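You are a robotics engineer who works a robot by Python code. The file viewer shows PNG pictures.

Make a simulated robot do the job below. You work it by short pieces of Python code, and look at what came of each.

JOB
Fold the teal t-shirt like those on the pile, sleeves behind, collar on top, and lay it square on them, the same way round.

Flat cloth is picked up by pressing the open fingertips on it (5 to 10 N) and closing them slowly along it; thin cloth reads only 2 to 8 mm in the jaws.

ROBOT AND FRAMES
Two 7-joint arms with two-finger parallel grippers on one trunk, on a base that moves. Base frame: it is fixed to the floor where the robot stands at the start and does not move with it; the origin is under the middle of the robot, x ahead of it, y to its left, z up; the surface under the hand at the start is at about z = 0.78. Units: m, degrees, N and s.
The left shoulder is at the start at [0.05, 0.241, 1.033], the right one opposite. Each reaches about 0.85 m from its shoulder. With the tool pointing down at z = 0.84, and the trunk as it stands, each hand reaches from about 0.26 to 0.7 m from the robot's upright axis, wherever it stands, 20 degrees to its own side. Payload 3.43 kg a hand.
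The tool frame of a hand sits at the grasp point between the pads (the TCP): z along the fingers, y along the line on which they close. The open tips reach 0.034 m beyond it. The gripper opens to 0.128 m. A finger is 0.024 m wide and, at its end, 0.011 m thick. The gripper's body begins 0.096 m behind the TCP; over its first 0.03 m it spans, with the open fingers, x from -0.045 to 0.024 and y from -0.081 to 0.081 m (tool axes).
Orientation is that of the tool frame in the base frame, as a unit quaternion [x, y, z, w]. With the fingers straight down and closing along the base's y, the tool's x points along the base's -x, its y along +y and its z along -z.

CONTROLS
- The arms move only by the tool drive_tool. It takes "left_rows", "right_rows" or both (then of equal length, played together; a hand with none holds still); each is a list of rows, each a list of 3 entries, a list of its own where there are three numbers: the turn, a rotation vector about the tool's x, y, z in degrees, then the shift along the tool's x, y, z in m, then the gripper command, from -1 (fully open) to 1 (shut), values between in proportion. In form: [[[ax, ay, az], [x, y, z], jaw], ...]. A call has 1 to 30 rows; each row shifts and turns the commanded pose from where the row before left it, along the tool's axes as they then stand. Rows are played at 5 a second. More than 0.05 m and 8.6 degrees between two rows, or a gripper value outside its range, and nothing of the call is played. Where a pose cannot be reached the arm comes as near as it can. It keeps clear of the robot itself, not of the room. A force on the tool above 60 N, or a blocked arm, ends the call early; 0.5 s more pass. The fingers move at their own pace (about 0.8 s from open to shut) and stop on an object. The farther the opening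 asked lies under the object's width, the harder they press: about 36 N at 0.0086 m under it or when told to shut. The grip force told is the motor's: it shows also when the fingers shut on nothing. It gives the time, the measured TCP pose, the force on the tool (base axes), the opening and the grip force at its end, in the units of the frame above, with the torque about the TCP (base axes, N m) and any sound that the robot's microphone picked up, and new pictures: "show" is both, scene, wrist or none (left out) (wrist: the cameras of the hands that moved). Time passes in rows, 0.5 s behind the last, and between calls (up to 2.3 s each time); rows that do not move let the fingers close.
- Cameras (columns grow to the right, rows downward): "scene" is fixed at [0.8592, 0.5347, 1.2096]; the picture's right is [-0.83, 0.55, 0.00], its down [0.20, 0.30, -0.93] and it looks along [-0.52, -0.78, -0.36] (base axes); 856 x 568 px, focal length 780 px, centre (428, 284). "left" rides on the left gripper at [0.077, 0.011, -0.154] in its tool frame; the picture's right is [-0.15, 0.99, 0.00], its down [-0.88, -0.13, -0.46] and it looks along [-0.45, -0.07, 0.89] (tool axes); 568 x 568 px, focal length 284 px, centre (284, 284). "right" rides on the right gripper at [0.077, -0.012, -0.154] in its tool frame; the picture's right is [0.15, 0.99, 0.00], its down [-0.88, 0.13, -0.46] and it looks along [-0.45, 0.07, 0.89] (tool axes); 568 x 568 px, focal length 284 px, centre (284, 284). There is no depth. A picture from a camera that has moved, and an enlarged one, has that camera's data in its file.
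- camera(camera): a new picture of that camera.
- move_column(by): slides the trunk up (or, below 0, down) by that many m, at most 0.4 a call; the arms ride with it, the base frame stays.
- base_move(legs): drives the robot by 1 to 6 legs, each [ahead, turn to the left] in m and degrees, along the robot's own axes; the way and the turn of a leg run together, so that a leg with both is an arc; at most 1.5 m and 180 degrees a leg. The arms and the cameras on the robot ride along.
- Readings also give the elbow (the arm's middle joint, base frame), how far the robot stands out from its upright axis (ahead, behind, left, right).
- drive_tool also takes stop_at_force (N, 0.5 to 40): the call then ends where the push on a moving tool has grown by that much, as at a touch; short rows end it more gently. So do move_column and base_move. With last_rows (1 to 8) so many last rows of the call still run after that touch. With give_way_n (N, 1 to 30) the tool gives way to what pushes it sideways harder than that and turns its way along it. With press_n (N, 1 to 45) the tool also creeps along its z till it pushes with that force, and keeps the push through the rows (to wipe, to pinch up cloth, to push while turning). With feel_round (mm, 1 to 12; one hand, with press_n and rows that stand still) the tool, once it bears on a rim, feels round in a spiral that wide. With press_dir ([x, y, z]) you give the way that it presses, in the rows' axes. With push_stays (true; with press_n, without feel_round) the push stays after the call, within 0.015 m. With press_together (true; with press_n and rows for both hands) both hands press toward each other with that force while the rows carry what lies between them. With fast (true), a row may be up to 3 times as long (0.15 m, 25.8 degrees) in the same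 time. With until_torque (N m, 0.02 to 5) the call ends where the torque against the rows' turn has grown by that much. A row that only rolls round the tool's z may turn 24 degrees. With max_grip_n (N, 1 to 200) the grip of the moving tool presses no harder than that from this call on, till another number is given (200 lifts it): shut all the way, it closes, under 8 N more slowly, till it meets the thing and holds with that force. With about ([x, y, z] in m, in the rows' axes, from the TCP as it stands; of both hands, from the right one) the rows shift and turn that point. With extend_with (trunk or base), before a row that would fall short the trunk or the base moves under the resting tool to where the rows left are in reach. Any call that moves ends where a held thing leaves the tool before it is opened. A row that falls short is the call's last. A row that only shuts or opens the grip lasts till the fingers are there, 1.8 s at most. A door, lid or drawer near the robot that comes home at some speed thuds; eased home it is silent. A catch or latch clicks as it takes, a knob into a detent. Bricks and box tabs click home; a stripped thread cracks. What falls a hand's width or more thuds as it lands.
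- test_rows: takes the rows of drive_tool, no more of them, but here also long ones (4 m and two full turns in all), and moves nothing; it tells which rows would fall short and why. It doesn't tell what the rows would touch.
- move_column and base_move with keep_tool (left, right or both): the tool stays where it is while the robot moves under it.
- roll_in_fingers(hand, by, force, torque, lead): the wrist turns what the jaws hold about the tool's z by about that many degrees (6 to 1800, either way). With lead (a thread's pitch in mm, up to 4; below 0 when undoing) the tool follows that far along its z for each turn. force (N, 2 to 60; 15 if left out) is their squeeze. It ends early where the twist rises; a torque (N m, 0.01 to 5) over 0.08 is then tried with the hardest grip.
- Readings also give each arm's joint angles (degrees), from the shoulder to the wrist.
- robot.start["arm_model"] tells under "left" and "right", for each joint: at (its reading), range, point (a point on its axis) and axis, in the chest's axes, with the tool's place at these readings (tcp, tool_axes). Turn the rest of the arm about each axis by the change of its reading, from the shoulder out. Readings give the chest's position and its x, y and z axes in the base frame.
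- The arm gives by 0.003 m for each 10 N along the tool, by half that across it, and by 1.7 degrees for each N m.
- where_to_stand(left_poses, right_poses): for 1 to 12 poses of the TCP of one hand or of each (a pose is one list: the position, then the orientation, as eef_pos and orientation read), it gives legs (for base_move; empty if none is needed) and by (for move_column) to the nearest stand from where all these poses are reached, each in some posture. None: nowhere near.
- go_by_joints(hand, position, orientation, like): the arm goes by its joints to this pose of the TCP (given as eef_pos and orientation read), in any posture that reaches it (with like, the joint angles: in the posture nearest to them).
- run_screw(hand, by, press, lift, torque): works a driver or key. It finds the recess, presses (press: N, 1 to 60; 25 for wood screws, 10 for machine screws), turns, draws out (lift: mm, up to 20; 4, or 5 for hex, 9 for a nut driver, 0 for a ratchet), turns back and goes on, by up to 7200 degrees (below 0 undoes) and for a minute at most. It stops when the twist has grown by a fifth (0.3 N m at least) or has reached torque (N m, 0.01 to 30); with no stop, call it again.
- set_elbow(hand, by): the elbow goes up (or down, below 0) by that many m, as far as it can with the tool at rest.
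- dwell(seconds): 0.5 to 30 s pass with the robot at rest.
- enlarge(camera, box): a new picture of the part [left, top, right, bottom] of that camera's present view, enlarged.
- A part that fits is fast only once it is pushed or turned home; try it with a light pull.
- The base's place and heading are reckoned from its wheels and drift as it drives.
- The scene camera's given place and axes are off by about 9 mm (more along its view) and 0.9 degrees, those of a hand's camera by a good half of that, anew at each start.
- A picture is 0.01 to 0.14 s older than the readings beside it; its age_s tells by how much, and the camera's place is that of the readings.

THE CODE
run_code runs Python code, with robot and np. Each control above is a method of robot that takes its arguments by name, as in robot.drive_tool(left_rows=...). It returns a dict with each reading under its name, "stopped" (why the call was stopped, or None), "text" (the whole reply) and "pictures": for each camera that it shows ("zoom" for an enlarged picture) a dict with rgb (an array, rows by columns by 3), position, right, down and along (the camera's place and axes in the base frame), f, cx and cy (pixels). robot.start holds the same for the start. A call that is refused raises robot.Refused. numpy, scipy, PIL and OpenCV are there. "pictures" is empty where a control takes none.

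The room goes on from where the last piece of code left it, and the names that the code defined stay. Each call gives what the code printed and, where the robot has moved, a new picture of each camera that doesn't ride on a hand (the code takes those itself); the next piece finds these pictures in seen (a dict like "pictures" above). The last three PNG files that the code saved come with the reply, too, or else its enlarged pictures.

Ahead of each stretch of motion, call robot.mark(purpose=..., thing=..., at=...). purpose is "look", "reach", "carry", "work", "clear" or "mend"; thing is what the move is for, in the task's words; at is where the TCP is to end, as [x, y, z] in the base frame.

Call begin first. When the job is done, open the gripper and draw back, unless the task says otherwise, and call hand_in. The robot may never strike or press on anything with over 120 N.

Request:
begin()

```text
The code runs in /workdir/runs/start0.
clock: 0.0
left_eef_pos: [0.3451, 0.1416, 1.094]
left_orientation: [-0.001, 1.0, -0.001, -0.001]
left_ft_force: [0.0, 0.0, 0.0]
left_ft_torque: [0.0, 0.0, 0.0]
left_opening: 0.128
left_gripper_force: 0.0
left_joint angles: [125.2, 33.7, -76.9, 97.9, 127.1, -115.2, 76.4]
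left_elbow: [0.267, 0.397, 1.191]
right_eef_pos: [0.3267, -0.1784, 1.1098]
right_orientation: [0.0, 1.0, 0.0, 0.0]
right_ft_force: [0.0, 0.0, 0.0]
right_ft_torque: [0.0, 0.0, 0.0]
right_opening: 0.128
right_gripper_force: 0.2
right_joint angles: [133.4, 40.3, -83.3, 100.1, -47.7, 115.2, -108.2]
right_elbow: [0.23, -0.426, 1.206]
trunk travel left (down, up): [-0.204, 0.197]
robot x, y, heading: [0.0013, -0.0023, -0.1]
stands out: [0.39, 0.28, 0.46, 0.49]
chest position: [-0.0, -0.0, 1.0329]
chest axes: [[1.0, 0.0, 0.0], [0.0, 1.0, 0.0], [0.0, 0.0, 1.0]]
at 0 s; pictures: scene
```

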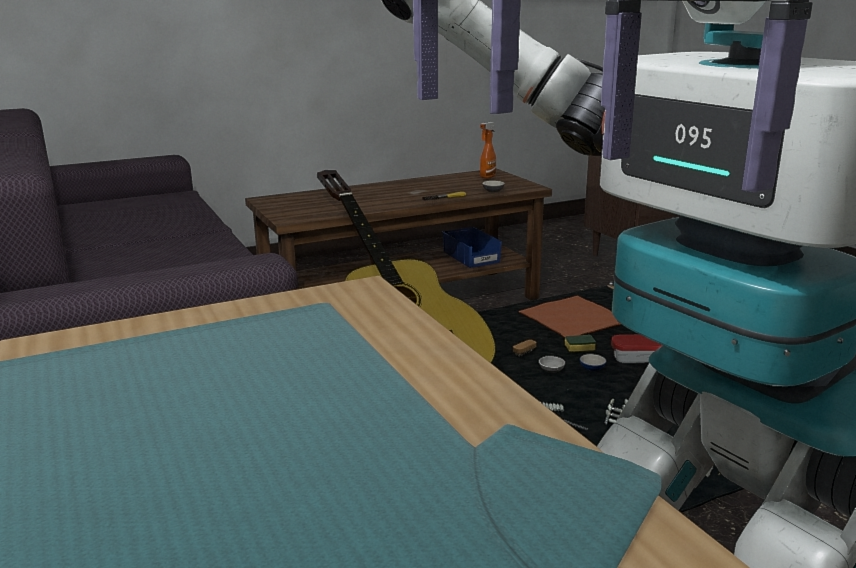

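```python
from PIL import Image
import json
print(robot.start.keys())
print(robot.start['arm_model'])
for c in ['left','right']:
    r=robot.camera(camera=c)
    p=r['pictures'][c]
    Image.fromarray(p['rgb']).save(f'{c}0.png')
    print({k:v for k,v in p.items() if k!='rgb'})
print({k:v for k,v in robot.start['pictures']['scene'].items() if k!='rgb'})
```

```text
dict_keys(['stopped', 'text', 'clock', 'left_eef_pos', 'left_orientation', 'left_ft_force', 'left_ft_torque', 'left_opening', 'left_gripper_force', 'left_joint angles', 'left_elbow', 'right_eef_pos', 'right_orientation', 'right_ft_force', 'right_ft_torque', 'right_opening', 'right_gripper_force', 'right_joint angles', 'right_elbow', 'trunk travel left (down, up)', 'robot x, y, heading', 'stands out', 'chest position', 'chest axes', 'pictures', 'arm_model'])
{'left': {'at': [125.18, 33.67, -76.91, 97.92, 127.06, -115.16, 76.43], 'range': [[-66.0, 170.0], [-23.0, 147.0], [-147.0, 147.0], [2.0, 144.0], [-164.0, 164.0], [-115.0, 115.0], [-172.0, 172.0]], 'point': [[0.05, 0.1768, 0.0], [0.05, 0.2412, 0.0], [0.1133, 0.2927, 0.0446], [0.2671, 0.3968, 0.1586], [0.302, 0.3211, 0.2103], [0.3457, 0.1418, 0.2971], [0.3455, 0.1417, 0.2421]], 'axis': [[0.0, -1.0, 0.0], [-0.5762, 0.0, 0.8173], [-0.6802, -0.5544, -0.4795], [0.6638, -0.1884, -0.7237], [-0.2142, 0.8793, -0.4254], [-0.9719, -0.2355, 0.0026], [0.0025, 0.0009, 1.0]], 'slides': [False, False, False, False, False, False, False], 'tcp': [0.3451, 0.1416, 0.0611], 'tool_axes': [[-1.0, -0.0009, 0.0025], [-0.0009, 1.0, -0.0009], [-0.0025, -0.0009, -1.0]]}, 'right': {'at': [133.38, 40.25, -83.3, 100.09, -47.72, 115.17, -108.22], 'range': [[-66.0, 170.0], [-23.0, 147.0], [-147.0, 147.0], [2.0, 144.0], [-164.0, 164.0], [-115.0, 115.0], [-172.0, 172.0]], 'point': [[0.05, -0.1767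, 0.0], [0.05, -0.2411, 0.0], [0.1016, -0.3012, 0.0488], [0.2297, -0.4263, 0.173], [0.2691, -0.3539, 0.2261], [0.3268, -0.1785, 0.3129], [0.3268, -0.1785, 0.2579]], 'axis': [[0.0, -1.0, 0.0], [0.6869, 0.0, -0.7268], [0.5547, -0.6462, 0.5242], [-0.737, -0.0891, 0.67], [0.283, 0.8595, 0.4256], [-0.9499, 0.3124, 0.0007], [-0.0006, 0.0006, -1.0]], 'slides': [False, False, False, False, False, False, False], 'tcp': [0.3267, -0.1784, 0.0769], 'tool_axes': [[-1.0, -0.0003, 0.0005], [-0.0003, 1.0, 0.0006], [-0.0006, 0.0006, -1.0]]}}
{'position': array([0.2682, 0.1537, 1.2473]), 'right': array([ 0.1464,  0.9893, -0.0019]), 'down': array([ 0.8818, -0.1296,  0.4536]), 'along': array([ 0.4485, -0.0681, -0.8912]), 'f': 284.3, 'cx': 284.0, 'cy': 284.0, 'age_s': 0.103}
{'position': array([ 0.2497, -0.1906,  1.2642]), 'right': array([-1.459e-01,  9.893e-01,  1.000e-04]), 'down': array([0.8808, 0.1298, 0.4552]), 'along': array([ 0.4503,  0.0664, -0.8904]), 'f': 284.3, 'cx': 284.0, 'cy': 284.0, 'age_s': 0.102}
{'position': array([0.8592, 0.5347, 1.2096]), 'right': array([-0.8323,  0.5544,  0.    ]), 'down': array([ 0.1982,  0.2976, -0.9339]), 'along': array([-0.5177, -0.7772, -0.3576]), 'f': 780.3, 'cx': 428.0, 'cy': 284.0, 'age_s': 0.089}
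at 0 s; pictures: left0.png, right0.png
```

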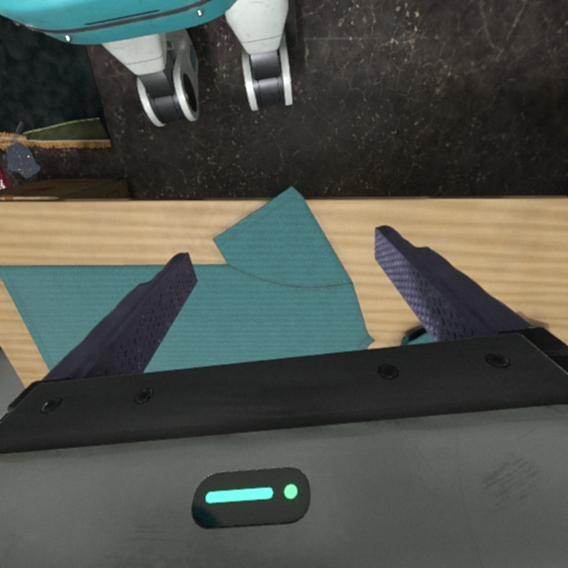

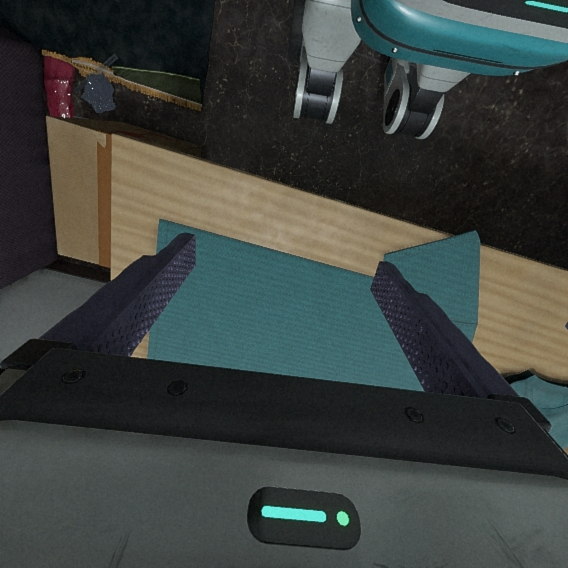

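```python
import cv2
from scipy.spatial.transform import Rotation as Rot
def ray(p,u,v):
    d=np.array(p['along'])+np.array(p['right'])*(u-p['cx'])/p['f']+np.array(p['down'])*(v-p['cy'])/p['f']
    return d
def bp(p,u,v,z=0.78):
    d=ray(p,u,v);o=np.array(p['position']);return o+d*(z-o[2])/d[2]
def proj(p,P):
    d=np.asarray(P)-np.array(p['position'])
    a=d@np.array(p['along'])
    return np.stack([p['cx']+p['f']*(d@np.array(p['right']))/a,p['cy']+p['f']*(d@np.array(p['down']))/a],-1),a
def ortho(p,z=0.78,xr=(0.1,1.2),yr=(-0.7,0.9),s=700,grid=0.1):
    # picture: up = +x, left = +y
    H=int((xr[1]-xr[0])*s);W=int((yr[1]-yr[0])*s)
    X=xr[1]-np.arange(H)/s;Y=yr[1]-np.arange(W)/s
    P=np.stack([np.repeat(X[:,None],W,1),np.repeat(Y[None],H,0),np.full((H,W),z)],-1)
    uv,a=proj(p,P);uv[a<0.01]=-10
    im=cv2.remap(np.ascontiguousarray(p['rgb']),uv[...,0].astype(np.float32),uv[...,1].astype(np.float32),cv2.INTER_CUBIC)
    if grid:
        ov=im.copy()
        for x in np.arange(np.ceil(xr[0]/grid-1e-6)*grid,xr[1]+1e-6,grid):
            r=int(round((xr[1]-x)*s));cv2.line(ov,(0,r),(W,r),(255,255,0),1);cv2.putText(im,f'{x:.2f}',(2,r-2),0,0.4,(255,255,0),1);cv2.putText(ov,f'{x:.2f}',(2,r-2),0,0.4,(255,255,0),1)
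        for y in np.arange(np.ceil(yr[0]/grid-1e-6)*grid,yr[1]+1e-6,grid):
            c=int(round((yr[1]-y)*s));cv2.line(ov,(c,0),(c,H),(255,255,0),1);cv2.putText(im,f'{y:.2f}',(c+2,12),0,0.4,(255,255,0),1);cv2.putText(ov,f'{y:.2f}',(c+2,12),0,0.4,(255,255,0),1)
        im=cv2.addWeighted(im,0.7,ov,0.3,0)
    return im
def save(im,n): Image.fromarray(im).save(n)
P0={c:robot.camera(camera=c)['pictures'][c] for c in ['left','right','scene']}
for c in P0: save(ortho(P0[c]),f'o_{c}.png')
```

```text
at 0 s; pictures: o_left.png, o_right.png, o_scene.png
```

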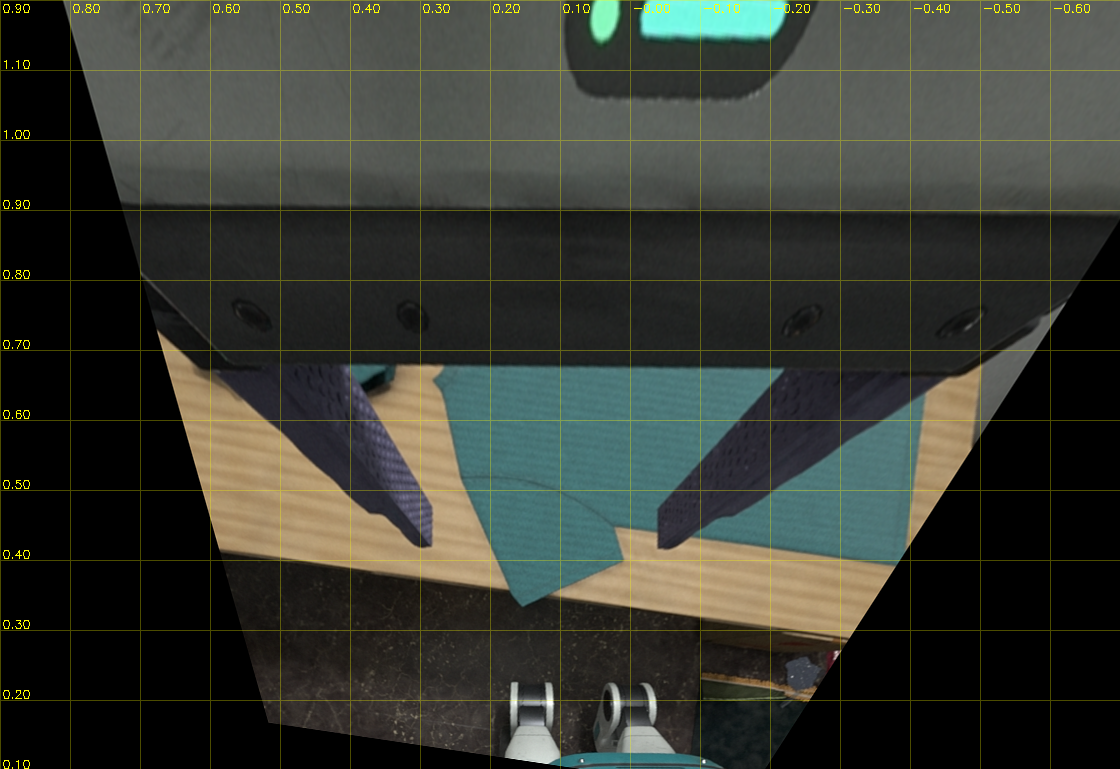

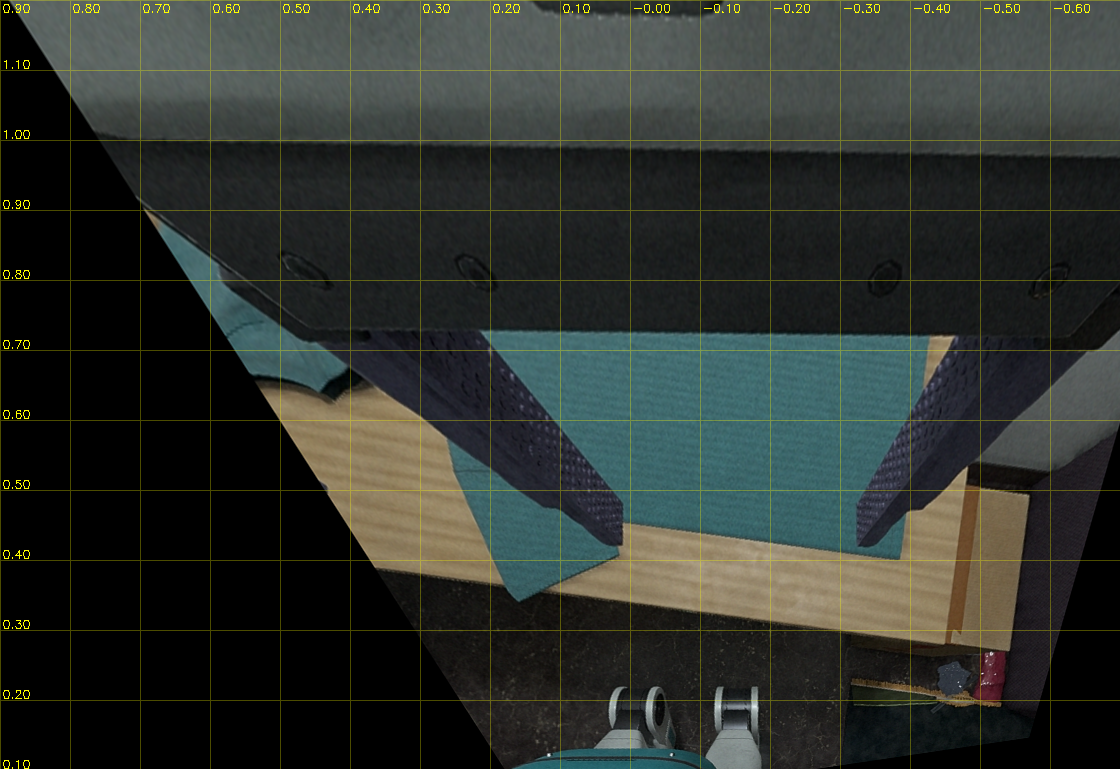

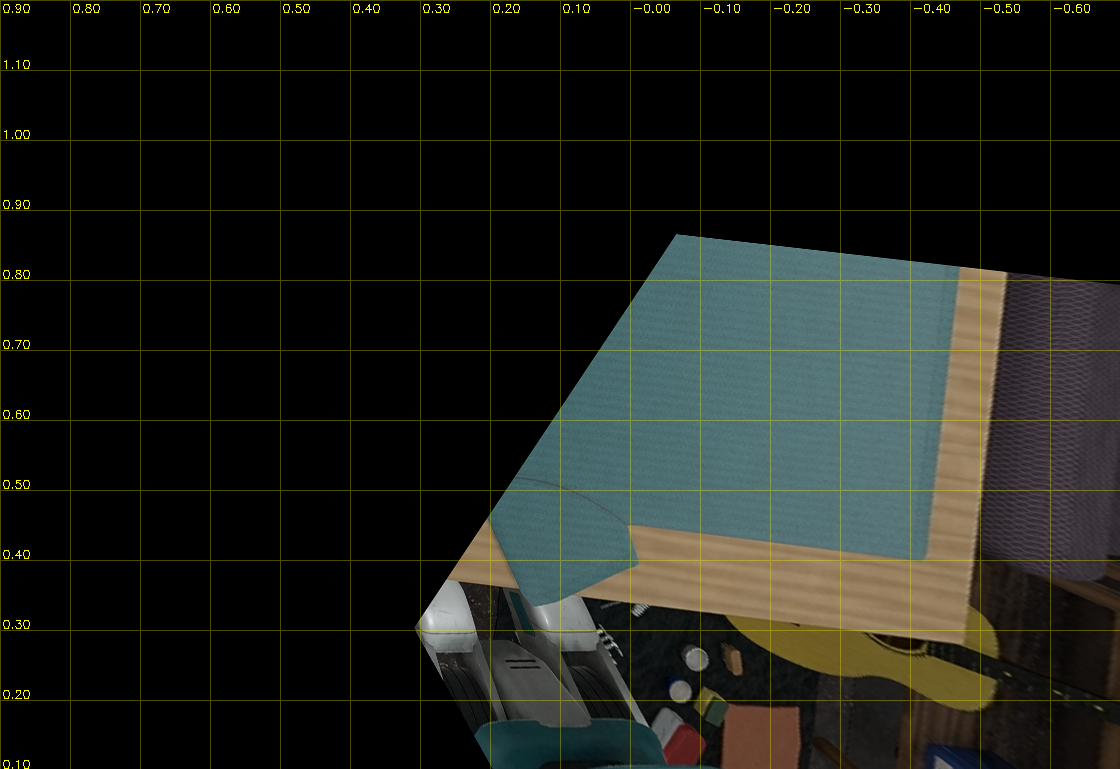

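```python
from scipy.spatial.transform import Slerp
S=dict(robot.start)
def upd(r):
    for k,v in r.items():
        if k not in('pictures','text'): S[k]=v
    return r
def pose(h): return np.array(S[h+'_eef_pos'],float),Rot.from_quat(S[h+'_orientation'])
R0=Rot.from_quat([0,1,0,0])
def ori(yaw=0,pitch=0,roll=0):
    # yaw about base z, pitch: fingers lean forward (+x before yaw), roll: fingers lean to +y before yaw
    return Rot.from_euler('z',yaw,degrees=True)*Rot.from_euler('y',-pitch,degrees=True)*Rot.from_euler('x',roll,degrees=True)*R0
def to_rows(p0,r0,seq):
    rows=[]
    for p,r,j in seq:
        dr=(r0.inv()*r).as_rotvec(degrees=True); dp=r0.inv().apply(np.asarray(p)-p0)
        rows.append([[float(x) for x in dr],[float(x) for x in dp],float(j)])
        p0,r0=np.asarray(p,float),r
    return rows
def lin(p0,r0,p1,r1,j0,j1=None,n=None,v=0.04,w=7.5,ease=False):
    p0=np.asarray(p0,float);p1=np.asarray(p1,float)
    if j1 is None:j1=j0
    if n is None:
        n=max(1,int(np.ceil(np.linalg.norm(p1-p0)/v)),int(np.ceil(np.degrees((r0.inv()*r1).magnitude())/w)))
    sl=Slerp([0,1],Rot.concatenate([r0,r1]))
    out=[]
    for i in range(1,n+1):
        t=i/n
        if ease:t=0.5*t+0.5*(3*t*t-2*t**3)
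        out.append((p0+(p1-p0)*t,sl(t),j0+(j1-j0)*t))
    return out
def brief(r):
    print('stopped',r.get('stopped'),'t',r.get('clock'))
    for h in('left','right'):
        if h+'_eef_pos' in r: print(h,r[h+'_eef_pos'],r[h+'_orientation'],'F',r[h+'_ft_force'],'open',r[h+'_opening'],'gf',r[h+'_gripper_force'],'q',r[h+'_joint angles'],'elb',r[h+'_elbow'])
p,r=pose('left')
seq=lin(p,r,[0.55,0.2,1.33],ori(0,27),-1,ease=True,v=0.035)
rows=to_rows(p,r,seq)
print(robot.test_rows(left_rows=rows)['text'])
```

```text
left hand would fall short: row 9, 10 (row 9: joint 6 at its end (1 is at the shoulder); short by 0.028 m and 2.0 degrees; the last pose is in reach with the trunk moved by 0.1 m; with extend_with the robot looks for a place from which the rows are in reach)
at 0 s; pictures: scene
```

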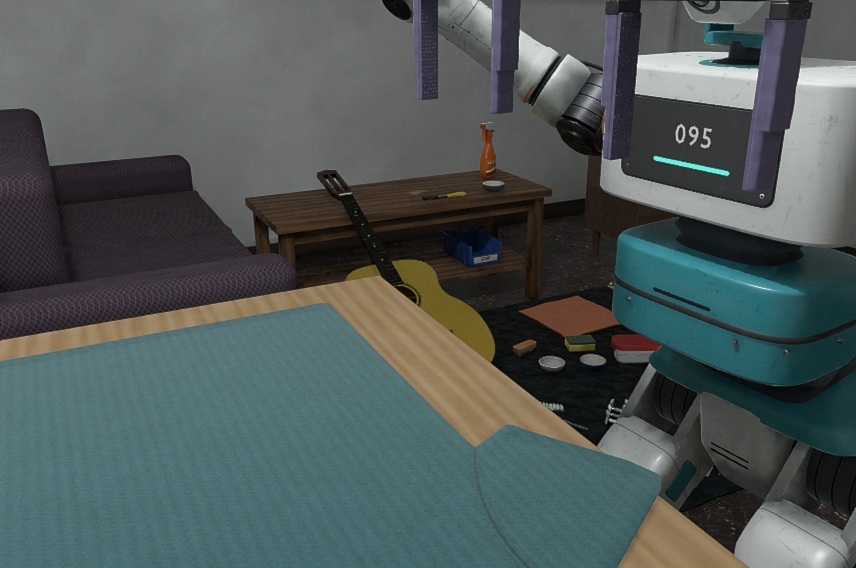

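```python
p,r=pose('left')
seq=lin(p,r,[0.58,0.2,1.25],ori(0,30),-1,ease=True,v=0.035)
rows=to_rows(p,r,seq)
t=robot.test_rows(left_rows=rows)['text'];print(t)
if 'short' not in t:
    robot.mark(purpose='look',thing='teal t-shirt and the pile',at=[0.58,0.2,1.25])
    r=upd(robot.drive_tool(left_rows=rows));brief(r)
    L1=robot.camera(camera='left')['pictures']['left']
    save(L1['rgb'],'l1.png');save(ortho(L1,xr=(0.2,1.4),yr=(-0.7,1.0)),'o_l1.png')
```

```text
every row is in reach
stopped None t 2.3
left [0.5794, 0.1994, 1.2502] [-0.001, 0.966, 0.001, 0.258] F [-0.3, 1.5, -0.3] open 0.128 gf 0.0 q [139.2, 13.8, -101.4, 37.2, 106.5, -101.0, 23.1] elb [0.253, 0.296, 1.262]
right [0.3266, -0.1783, 1.1098] [0.0, 1.0, 0.0, 0.0] F [0.5, -2.1, 0.1] open 0.128 gf 0.0 q [133.4, 40.2, -83.3, 100.1, -47.7, 115.2, -108.2] elb [0.23, -0.426, 1.206]
at 2 s; pictures: scene, l1.png, o_l1.png
```

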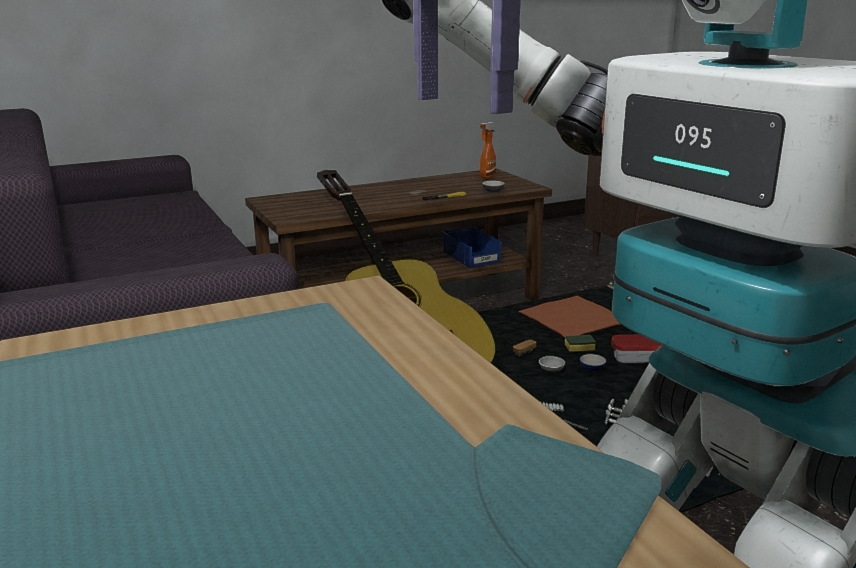

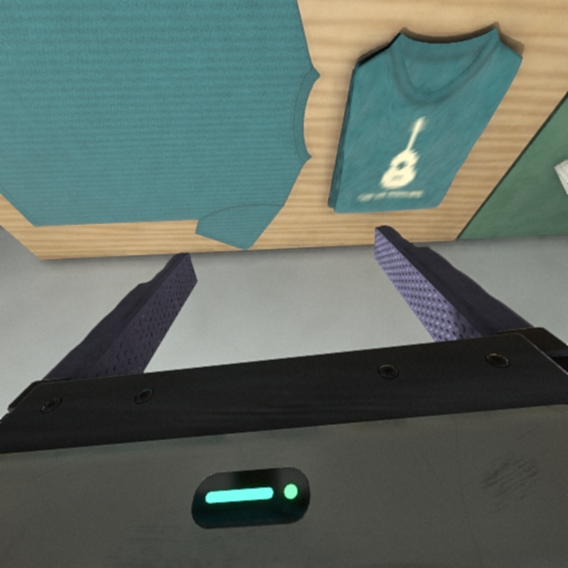

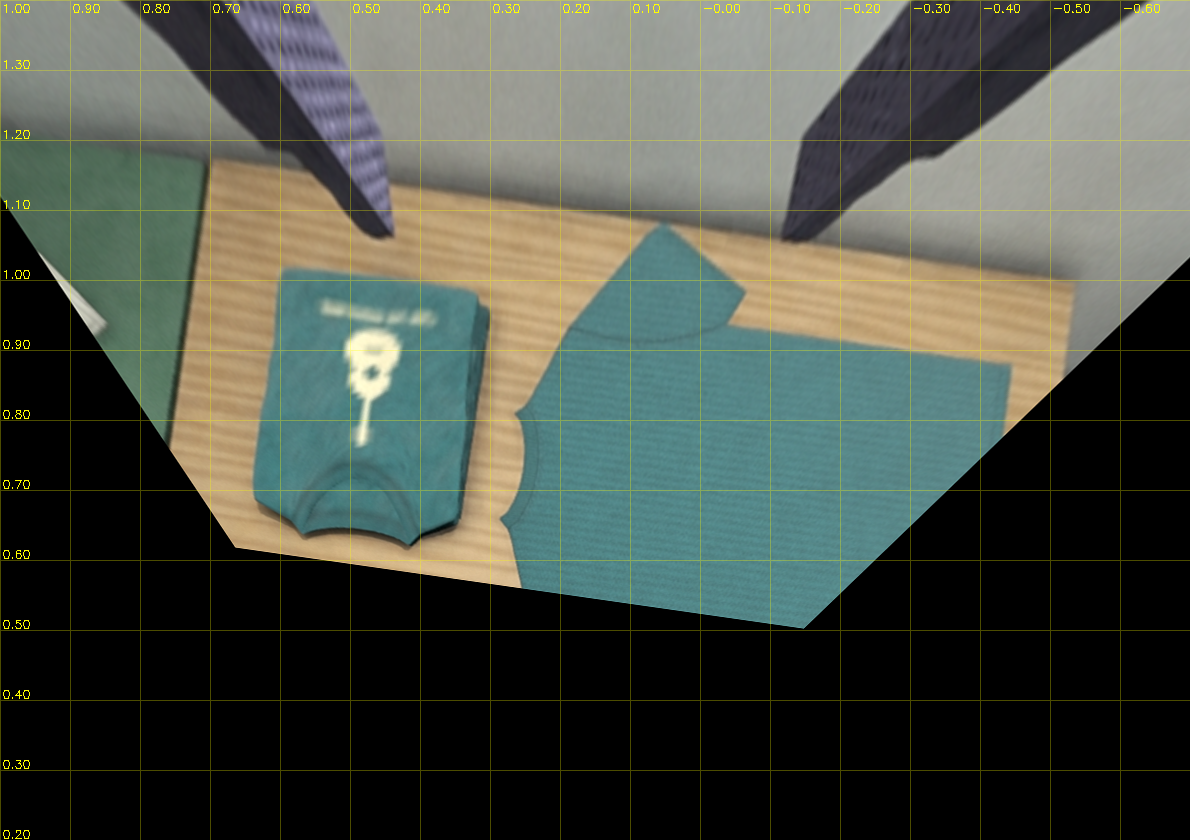

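```python
Z1=robot.enlarge(camera='left',box=[310,5,540,235])['pictures']['zoom']
Z2=robot.enlarge(camera='left',box=[150,30,380,260])['pictures']['zoom']
Z3=robot.enlarge(camera='left',box=[0,0,284,284])['pictures']['zoom']
print({k:v for k,v in Z1.items() if k!='rgb'},Z1['rgb'].shape)
save(Z1['rgb'],'z1.png');save(Z2['rgb'],'z2.png');save(Z3['rgb'],'z3.png')
```

```text
{'position': array([0.4359, 0.211 , 1.3442]), 'right': array([0.1258, 0.9894, 0.0737]), 'down': array([ 0.5363, -0.1303,  0.8339]), 'along': array([ 0.8346, -0.0653, -0.547 ]), 'f': 702.1, 'cx': -64.2, 'cy': 689.0, 'age_s': 0.114} (568, 568, 3)
at 2 s; pictures: z1.png, z2.png, z3.png
```

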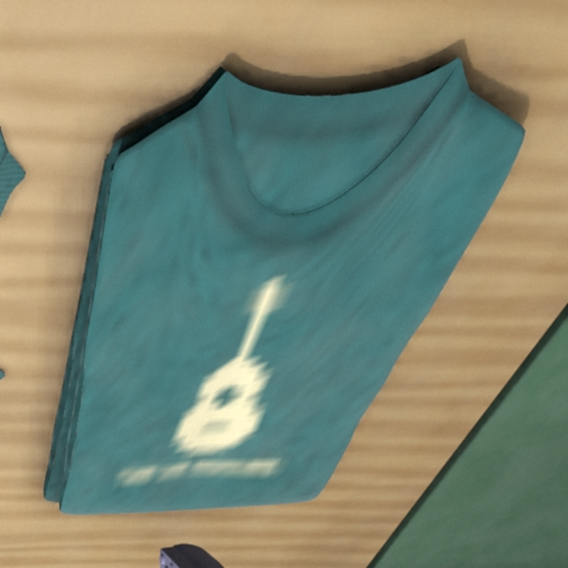

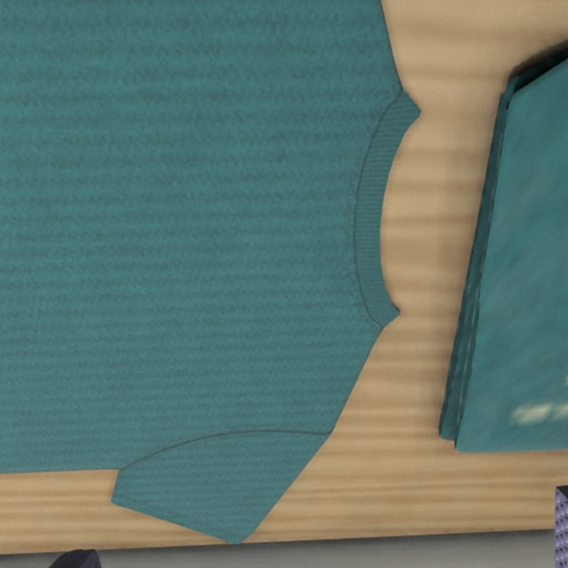

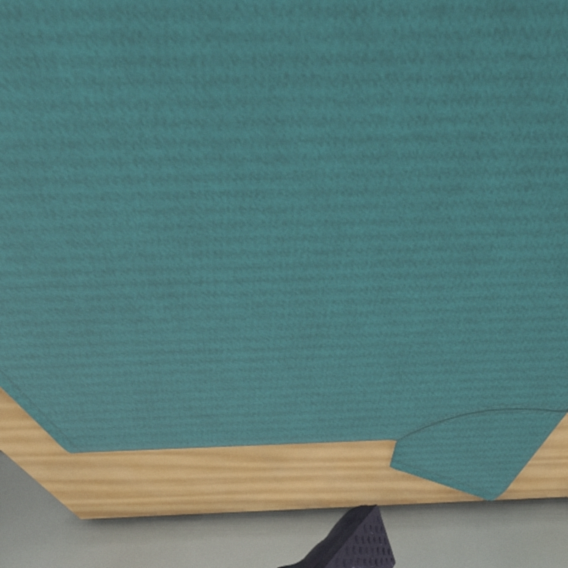

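```python
def tri(*obs):
    A=np.zeros((3,3));b=np.zeros(3)
    for p,u,v in obs:
        d=ray(p,u,v);d/=np.linalg.norm(d);M=np.eye(3)-np.outer(d,d);A+=M;b+=M@np.array(p['position'])
    X=np.linalg.solve(A,b)
    return X.round(4),[(proj(p,X)[0]-[u,v]).round(1) for p,u,v in obs]
l,rr,sc=P0['left'],P0['right'],P0['scene']
print('knee R',tri((l,170,125),(rr,318,123)))
print('knee L',tri((l,268,108),(rr,412,137)))
print('sleeve tip',tri((l,292,186),(rr,476,231)),tri((l,292,186),(rr,476,231),(sc,661,477)))
print('sleeve low',tri((l,213,239),(rr,384,255)),tri((l,213,239),(rr,384,255),(sc,507,425)))
print('hem',tri((rr,160,220),(sc,329,303)))
Zs=robot.enlarge(camera='scene',box=[560,30,856,568])['pictures']['zoom']
Zr=robot.enlarge(camera='right',box=[284,0,568,200])['pictures']['zoom']
Zr2=robot.enlarge(camera='right',box=[440,300,568,450])['pictures']['zoom']
save(Zs['rgb'],'zs.png');save(Zr['rgb'],'zr.png');save(Zr2['rgb'],'zr2.png')
```

```text
knee R (array([ 0.201 , -0.1133,  0.469 ]), [array([0.3, 1.5]), array([ 0.3, -1.4])])
knee L (array([0.1987, 0.1246, 0.4664]), [array([0. , 0.4]), array([ 0.1, -0.4])])
sleeve tip (array([0.3371, 0.1554, 0.7891]), [array([0.2, 2.7]), array([ 1. , -2.3])]) (array([0.3395, 0.153 , 0.7877]), [array([-1.2,  4.3]), array([-1.4, -1.4]), array([7.6, 0.1])])
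sleeve low (array([0.4022, 0.0127, 0.7888]), [array([0.3, 2.5]), array([ 0.6, -2.3])]) (array([0.4045, 0.0098, 0.79  ]), [array([-1.2,  4.2]), array([-1.2, -1.1]), array([7. , 2.1])])
hem (array([ 0.4068, -0.3845,  0.7887]), [array([-2.9,  3. ]), array([4.5, 2.2])])
at 2 s; pictures: zs.png, zr.png, zr2.png
```

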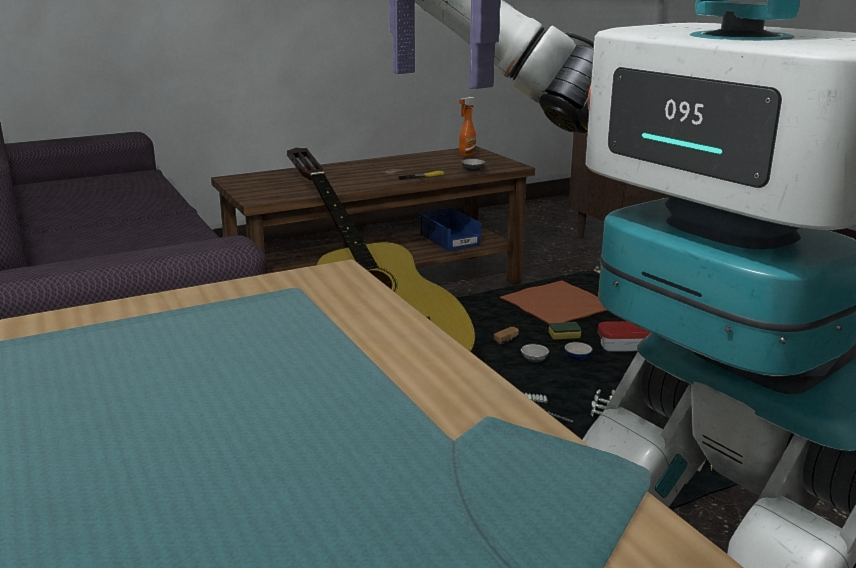

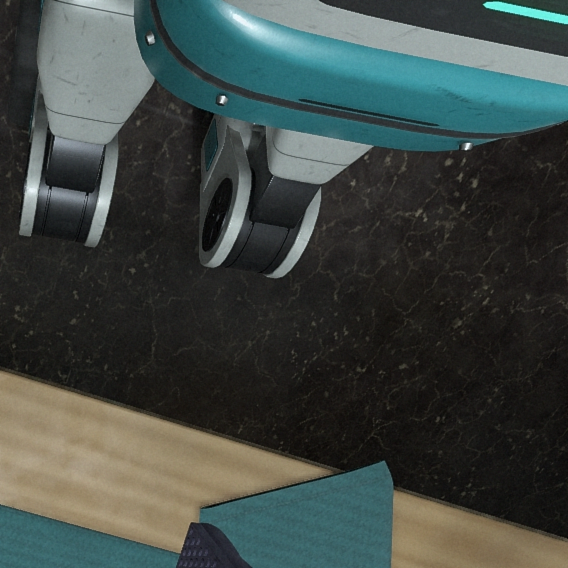

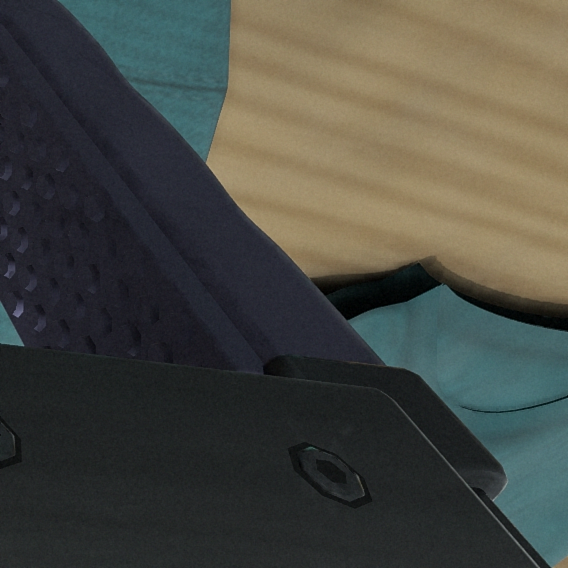

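```python
print('screw R',tri((l,67,38),(Zr,222,100)))
print('screw L',tri((l,200,12),(Zr,466,146)))
print('pile collar tip',tri((Zr2,441,285),(Z1,224,70)))
print('pile neck low',tri((Zr2,500,412),(Z1,290,214)))
# table edges
for nm,p,pts in [('near L',l,[(20,200),(200,198),(560,197)]),('near R',rr,[(113,133),(300,184),(560,267)]),('far',L1,[(42,259),(200,252),(455,240)]),('left end',L1,[(456,239),(566,95)])]:
    Q=np.array([bp(p,u,v) for u,v in pts]);d=Q[-1]-Q[0];print(nm,Q[:,:2].round(3).tolist(),np.degrees(np.arctan2(d[1],d[0])))
TH=-7.6
c_,s_=np.cos(np.radians(TH)),np.sin(np.radians(TH))
U=np.array([c_,s_,0]);V=np.array([-s_,c_,0])
def T(P): P=np.asarray(P);return np.array([P@U,P@V,P[2]])
def B(u,v,z): return U*u+V*v+np.array([0,0,z])
zc=0.786
pts={'near hem':(rr,160,220),'near armpit':(l,226,264),'near sl low':(l,213,239),'near sl tip':(l,292,186),'near shoulder':(l,351,283),'near collar l':(l,374,341),
'near collar':(Z2,421,112),'far collar':(Z2,400,313),'far shoulder':(Z2,332,433),'far sl tip':(Z2,240,545),'far sl low':(Z2,111,501),'far armpit':(Z2,119,469),'far hem':(Z3,71,452),'back neck':(Z2,381,220)}
for k,(p,u,v) in pts.items(): print(k,T(bp(p,u,v,zc)).round(3))
for z in(0.81,0.82,0.83):
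  print(z,{k:T(bp(Z1,u,v,z))[:2].round(3).tolist() for k,(u,v) in {'tipR':(224,70),'tipL':(459,58),'shR':(119,153),'shL':(525,131),'farR':(61,512),'farL':(317,498)}.items()})
```

```text
screw R (array([ 0.1348, -0.0735,  0.8372]), [array([1.4, 3.3]), array([ 2.2, -6. ])])
screw L (array([0.1352, 0.0806, 0.8382]), [array([0.5, 2.9]), array([ 2.9, -4.6])])
pile collar tip (array([0.6134, 0.4033, 0.8133]), [array([ 3.1, -3.1]), array([-2.2,  4.8])])
pile neck low (array([0.6862, 0.4587, 0.8365]), [array([-3.6,  3.4]), array([ 2.7, -4.7])])
near L [[0.292, -0.279], [0.331, 0.008], [0.413, 0.576]] 81.91170539246446
near R [[0.28, -0.446], [0.311, -0.155], [0.385, 0.347]] 82.45662450955633
far [[0.998, -0.529], [1.063, -0.081], [1.175, 0.702]] 81.82570828638097
left end [[1.17, 0.704], [0.767, 0.761]] 171.88269048628575
near hem [ 0.449 -0.324  0.786]
near armpit [0.439 0.082 0.786]
near sl low [0.394 0.065 0.786]
near sl tip [0.31  0.198 0.786]
near shoulder [0.48  0.305 0.786]
near collar l [0.612 0.364 0.786]
near collar [0.614 0.372 0.786]
far collar [0.765 0.371 0.786]
far shoulder [0.895 0.312 0.786]
far sl tip [1.063 0.201 0.786]
far sl low [0.977 0.068 0.786]
far armpit [0.93  0.088 0.786]
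far hem [ 0.925 -0.315  0.786]
back neck [0.686 0.349 0.786]
0.81 {'tipR': [0.553, 0.483], 'tipL': [0.55, 0.629], 'shR': [0.595, 0.428], 'shL': [0.588, 0.699], 'farR': [0.904, 0.438], 'farL': [0.902, 0.706]}
0.82 {'tipR': [0.551, 0.479], 'tipL': [0.547, 0.622], 'shR': [0.591, 0.425], 'shL': [0.584, 0.691], 'farR': [0.895, 0.435], 'farL': [0.892, 0.698]}
0.83 {'tipR': [0.548, 0.475], 'tipL': [0.544, 0.615], 'shR': [0.588, 0.422], 'shL': [0.581, 0.683], 'farR': [0.885, 0.431], 'farL': [0.883, 0.689]}
at 2 s; pictures: none, as the robot has not moved
```

```python
def J(w): return float(np.clip(1-2*w/0.128,-1,1))
def TP(u,v,z,pitch=0,yaw=0,roll=0):
    # fingertip point in the table frame -> TCP pose
    R=ori(TH+yaw,pitch,roll); return B(u,v,z)-0.034*R.apply([0,0,1]),R
def tip(h):
    p,R=pose(h);return T(p+0.034*R.apply([0,0,1]))
def smooth(p0,r0,p1,r1,j0,j1,n): return lin(p0,r0,p1,r1,j0,j1,n=n,ease=True)
def rows_for(h,seq):
    p,r=pose(h);return to_rows(p,r,seq)
def chk(rows):
    a=np.array([r[0] for r in rows]);b=np.array([r[1] for r in rows])
    return len(rows),np.linalg.norm(a,axis=1).max().round(1),np.linalg.norm(b,axis=1).max().round(3)
def test(**k):
    t=robot.test_rows(**k)['text'];print(t);return 'short' not in t
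for d,pp in[(0.17,-15),(0.17,-25),(0.15,-15),(0.13,-10)]:
    sl=[(*TP(0.365,0.17,0.84),0.2),(*TP(0.365,0.17,0.785),0.2),(*TP(0.365-d,0.17,0.83,pp),1),(*TP(0.41-d,0.17,0.91,pp),1),(*TP(0.552-d,0.17,0.96,pp),1),(*TP(0.73-d,0.17,0.81,-15),1)]
    sr=[(*TP(0.465,-0.285,0.84),0.2),(*TP(0.465,-0.285,0.785),0.2),(*TP(0.465-d,-0.27,0.82,-10),1),(*TP(0.49-d,-0.27,0.84,-10),1),(*TP(0.552-d,-0.27,0.87,-25),1),(*TP(0.62-d,-0.27,0.80,-40),1)]
    print(d,pp);test(left_rows=rows_for('left',sl),right_rows=rows_for('right',sr))
```

```text
0.17 -15
left hand would fall short: row 6 (row 6: joint 4 at its end (1 is at the shoulder); short by 0.01 m and 0.0 degrees; no clear posture reaches the last pose from here; it does with the base 0.1 m ahead and 0.0 to the left; it does with the tool turned by [-2.0, -15.0, 0.0] degrees about the base axes; with extend_with the robot looks for a place from which the rows are in reach)
0.17 -25
left hand would fall short: row 6 (row 6: the arm is stretched; short by 0.012 m and 0.0 degrees; no clear posture reaches the last pose from here; it does with the base 0.1 m ahead and 0.0 to the left; it does with the tool turned by [-2.0, -15.0, 0.0] degrees about the base axes; with extend_with the robot looks for a place from which the rows are in reach)
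0.15 -15
left hand would fall short: row 6 (row 6: the arm is stretched; short by 0.038 m and 0.0 degrees; no clear posture reaches the last pose from here; it does with the base 0.1 m ahead and 0.0 to the left; it does with the tool turned by [17.0, -24.0, -5.0] degrees about the base axes; with extend_with the robot looks for a place from which the rows are in reach)
0.13 -10
left hand would fall short: row 6 (row 6: the arm is stretched; short by 0.059 m and 1.0 degrees; no clear posture reaches the last pose from here; it does with the base 0.1 m ahead and 0.0 to the left; it does with the tool turned by [-4.0, -30.0, 0.0] degrees about the base axes; with extend_with the robot looks for a place from which the rows are in reach)
at 2 s; pictures: scene
```

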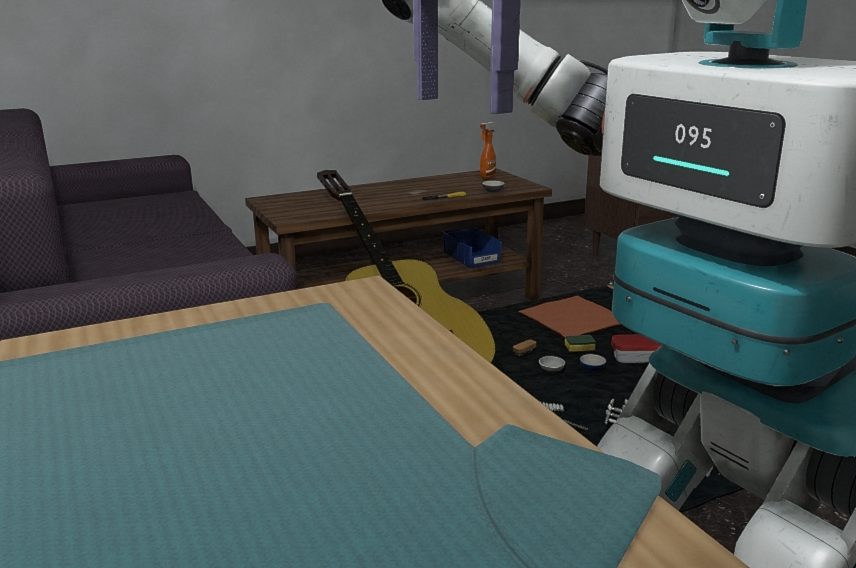

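```python
pl,rl=TP(0.367,0.168,0.825);pr,rr_=TP(0.466,-0.285,0.825)
n=15
sl=smooth(*pose('left'),pl,rl,-1,J(0.05),n);sr=smooth(*pose('right'),pr,rr_,-1,J(0.05),n)
a,b=rows_for('left',sl),rows_for('right',sr);print(chk(a),chk(b))
def look(tag,hs=('left','right')):
    o={}
    for h in hs:
        o[h]=robot.camera(camera=h)['pictures'][h];save(o[h]['rgb'],f'{tag}_{h}.png')
    return o
if test(left_rows=a,right_rows=b):
    robot.mark(purpose='reach',thing='near sleeve and near hem corner of the teal t-shirt',at=pl.tolist())
    r=upd(robot.drive_tool(left_rows=a,right_rows=b));brief(r);print(r['text'])
    A1=look('a1');print(tip('left'),tip('right'))
```

```text
(15, np.float64(2.6), np.float64(0.037)) (15, np.float64(0.6), np.float64(0.026))
every row is in reach
stopped None t 5.8
left [0.3865, 0.1184, 0.858] [0.071, 0.998, 0.0, 0.0] F [0.8, 1.8, 1.1] open 0.05 gf 0.1 q [118.7, 33.4, -111.0, 114.6, 110.1, -76.8, 66.4] elb [0.29, 0.396, 1.156]
right [0.4243, -0.3436, 0.8588] [0.065, 0.998, 0.0, -0.002] F [-0.1, -2.8, 0.7] open 0.0498 gf 0.0 q [118.5, 66.0, -113.5, 107.4, -78.3, 89.5, -133.6] elb [0.179, -0.517, 1.094]
clock: 5.8
left_eef_pos: [0.3865, 0.1184, 0.858]
left_orientation: [0.071, 0.998, 0.0, 0.0]
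left_ft_force: [0.8, 1.8, 1.1]
left_ft_torque: [-0.42, 0.12, 0.15]
left_opening: 0.05
left_gripper_force: 0.1
left_joint angles: [118.7, 33.4, -111.0, 114.6, 110.1, -76.8, 66.4]
left_elbow: [0.29, 0.396, 1.156]
right_eef_pos: [0.4243, -0.3436, 0.8588]
right_orientation: [0.065, 0.998, 0.0, -0.002]
right_ft_force: [-0.1, -2.8, 0.7]
right_ft_torque: [0.48, 0.17, 0.05]
right_opening: 0.0498
right_gripper_force: 0.0
right_joint angles: [118.5, 66.0, -113.5, 107.4, -78.3, 89.5, -133.6]
right_elbow: [0.179, -0.517, 1.094]
left joints allow a turn about the tool's z of: [240.0, -130.0]
right joints allow a turn about the tool's z of: [310.0, -40.0]
trunk travel left (down, up): [-0.204, 0.197]
robot x, y, heading: [0.0013, -0.0023, -0.1]
stands out: [0.47, 0.28, 0.46, 0.58]
chest position: [-0.0, -0.0, 1.0332]
chest axes: [[1.0, 0.0, -0.0001], [0.0, 1.0, -0.0001], [0.0001, 0.0001, 1.0]]
[0.36744565 0.16847701 0.824     ] [ 0.46588038 -0.28447446  0.82480027]
at 6 s; pictures: scene, a1_left.png, a1_right.png
```

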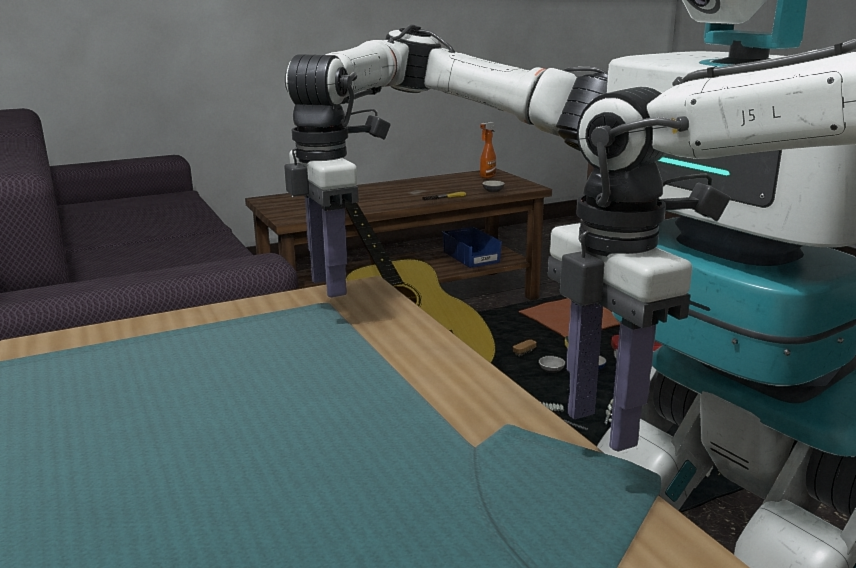

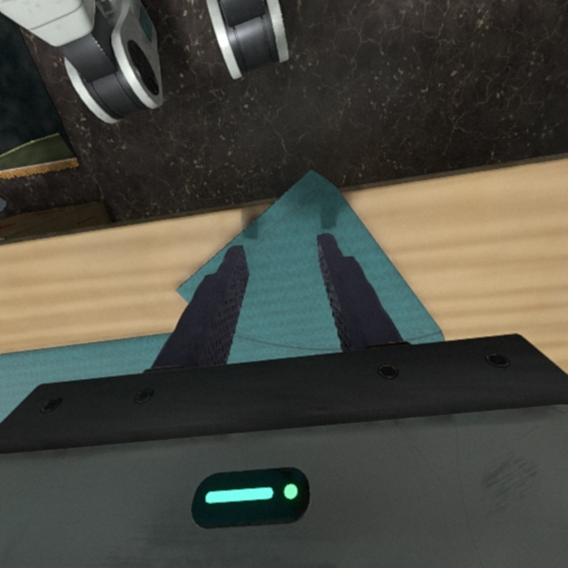

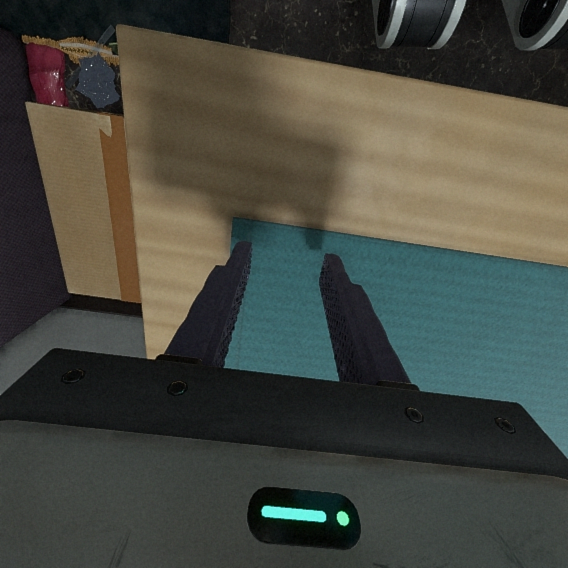

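```python
def orthoT(p,z=0.786,ur=(0.3,1.1),vr=(-0.45,0.8),s=800,grid=0.05,marks=(),lines=()):
    H=int((ur[1]-ur[0])*s);W=int((vr[1]-vr[0])*s)
    uu=ur[1]-np.arange(H)/s;vv=vr[1]-np.arange(W)/s
    P=uu[:,None,None]*U+vv[None,:,None]*V+np.array([0,0,z])
    uv,a=proj(p,P);uv[a<0.01]=-10
    im=cv2.remap(np.ascontiguousarray(p['rgb']),uv[...,0].astype(np.float32),uv[...,1].astype(np.float32),cv2.INTER_CUBIC)
    px=lambda u,v:(int(round((vr[1]-v)*s)),int(round((ur[1]-u)*s)))
    if grid:
        ov=im.copy()
        for x in np.arange(np.ceil(ur[0]/grid-1e-6)*grid,ur[1]+1e-6,grid):
            r=px(x,0)[1];cv2.line(ov,(0,r),(W,r),(255,255,0),1)
        for y in np.arange(np.ceil(vr[0]/grid-1e-6)*grid,vr[1]+1e-6,grid):
            c=px(0,y)[0];cv2.line(ov,(c,0),(c,H),(255,255,0),1)
        im=cv2.addWeighted(im,0.8,ov,0.2,0)
        for x in np.arange(np.ceil(ur[0]/grid-1e-6)*grid,ur[1]+1e-6,grid): cv2.putText(im,f'{x:.2f}',(2,px(x,0)[1]-2),0,0.35,(255,255,0),1)
        for y in np.arange(np.ceil(vr[0]/grid-1e-6)*grid,vr[1]+1e-6,grid): cv2.putText(im,f'{y:.2f}',(px(0,y)[0]+2,10),0,0.35,(255,255,0),1)
    for u,v in marks: cv2.drawMarker(im,px(u,v),(255,0,0),cv2.MARKER_CROSS,10,1)
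    for L in lines: cv2.polylines(im,[np.array([px(u,v) for u,v in L],np.int32)],False,(255,0,0),1)
    return im
def feet(h,w=None):
    p,R=pose(h);w=S[h+'_opening'] if w is None else w;o=[]
    for sg in(1,-1):
        o.append([tuple(T(p+R.apply([x,sg*y,0.034]))[:2]) for x,y in[(-.012,w/2),(.012,w/2),(.012,w/2+.011),(-.012,w/2+.011),(-.012,w/2)]])
    return o
i1=orthoT(A1['left'],ur=(0.28,0.53),vr=(0.03,0.33),s=1800,lines=feet('left'))
i2=orthoT(A1['right'],ur=(0.3,0.55),vr=(-0.42,-0.12),s=1800,lines=feet('right'))
save(np.hstack([i1,i2]),'o.png')
ims=[]
for h in('left','right'):
    z=robot.enlarge(camera=h,box=[204,180,364,340])['pictures']['zoom'];im=z['rgb'].copy();p,R=pose(h);w=S[h+'_opening']
    for sg in(1,-1):
        q=[proj(z,p+R.apply([x,sg*y,0.034]))[0] for x,y in[(-.012,w/2),(.012,w/2),(.012,w/2+.011),(-.012,w/2+.011)]]
        cv2.polylines(im,[np.array(q).round().astype(np.int32)],True,(255,0,0),1)
    ims.append(im)
save(np.hstack(ims),'f.png')
```

```text
at 6 s; pictures: o.png, f.png
```

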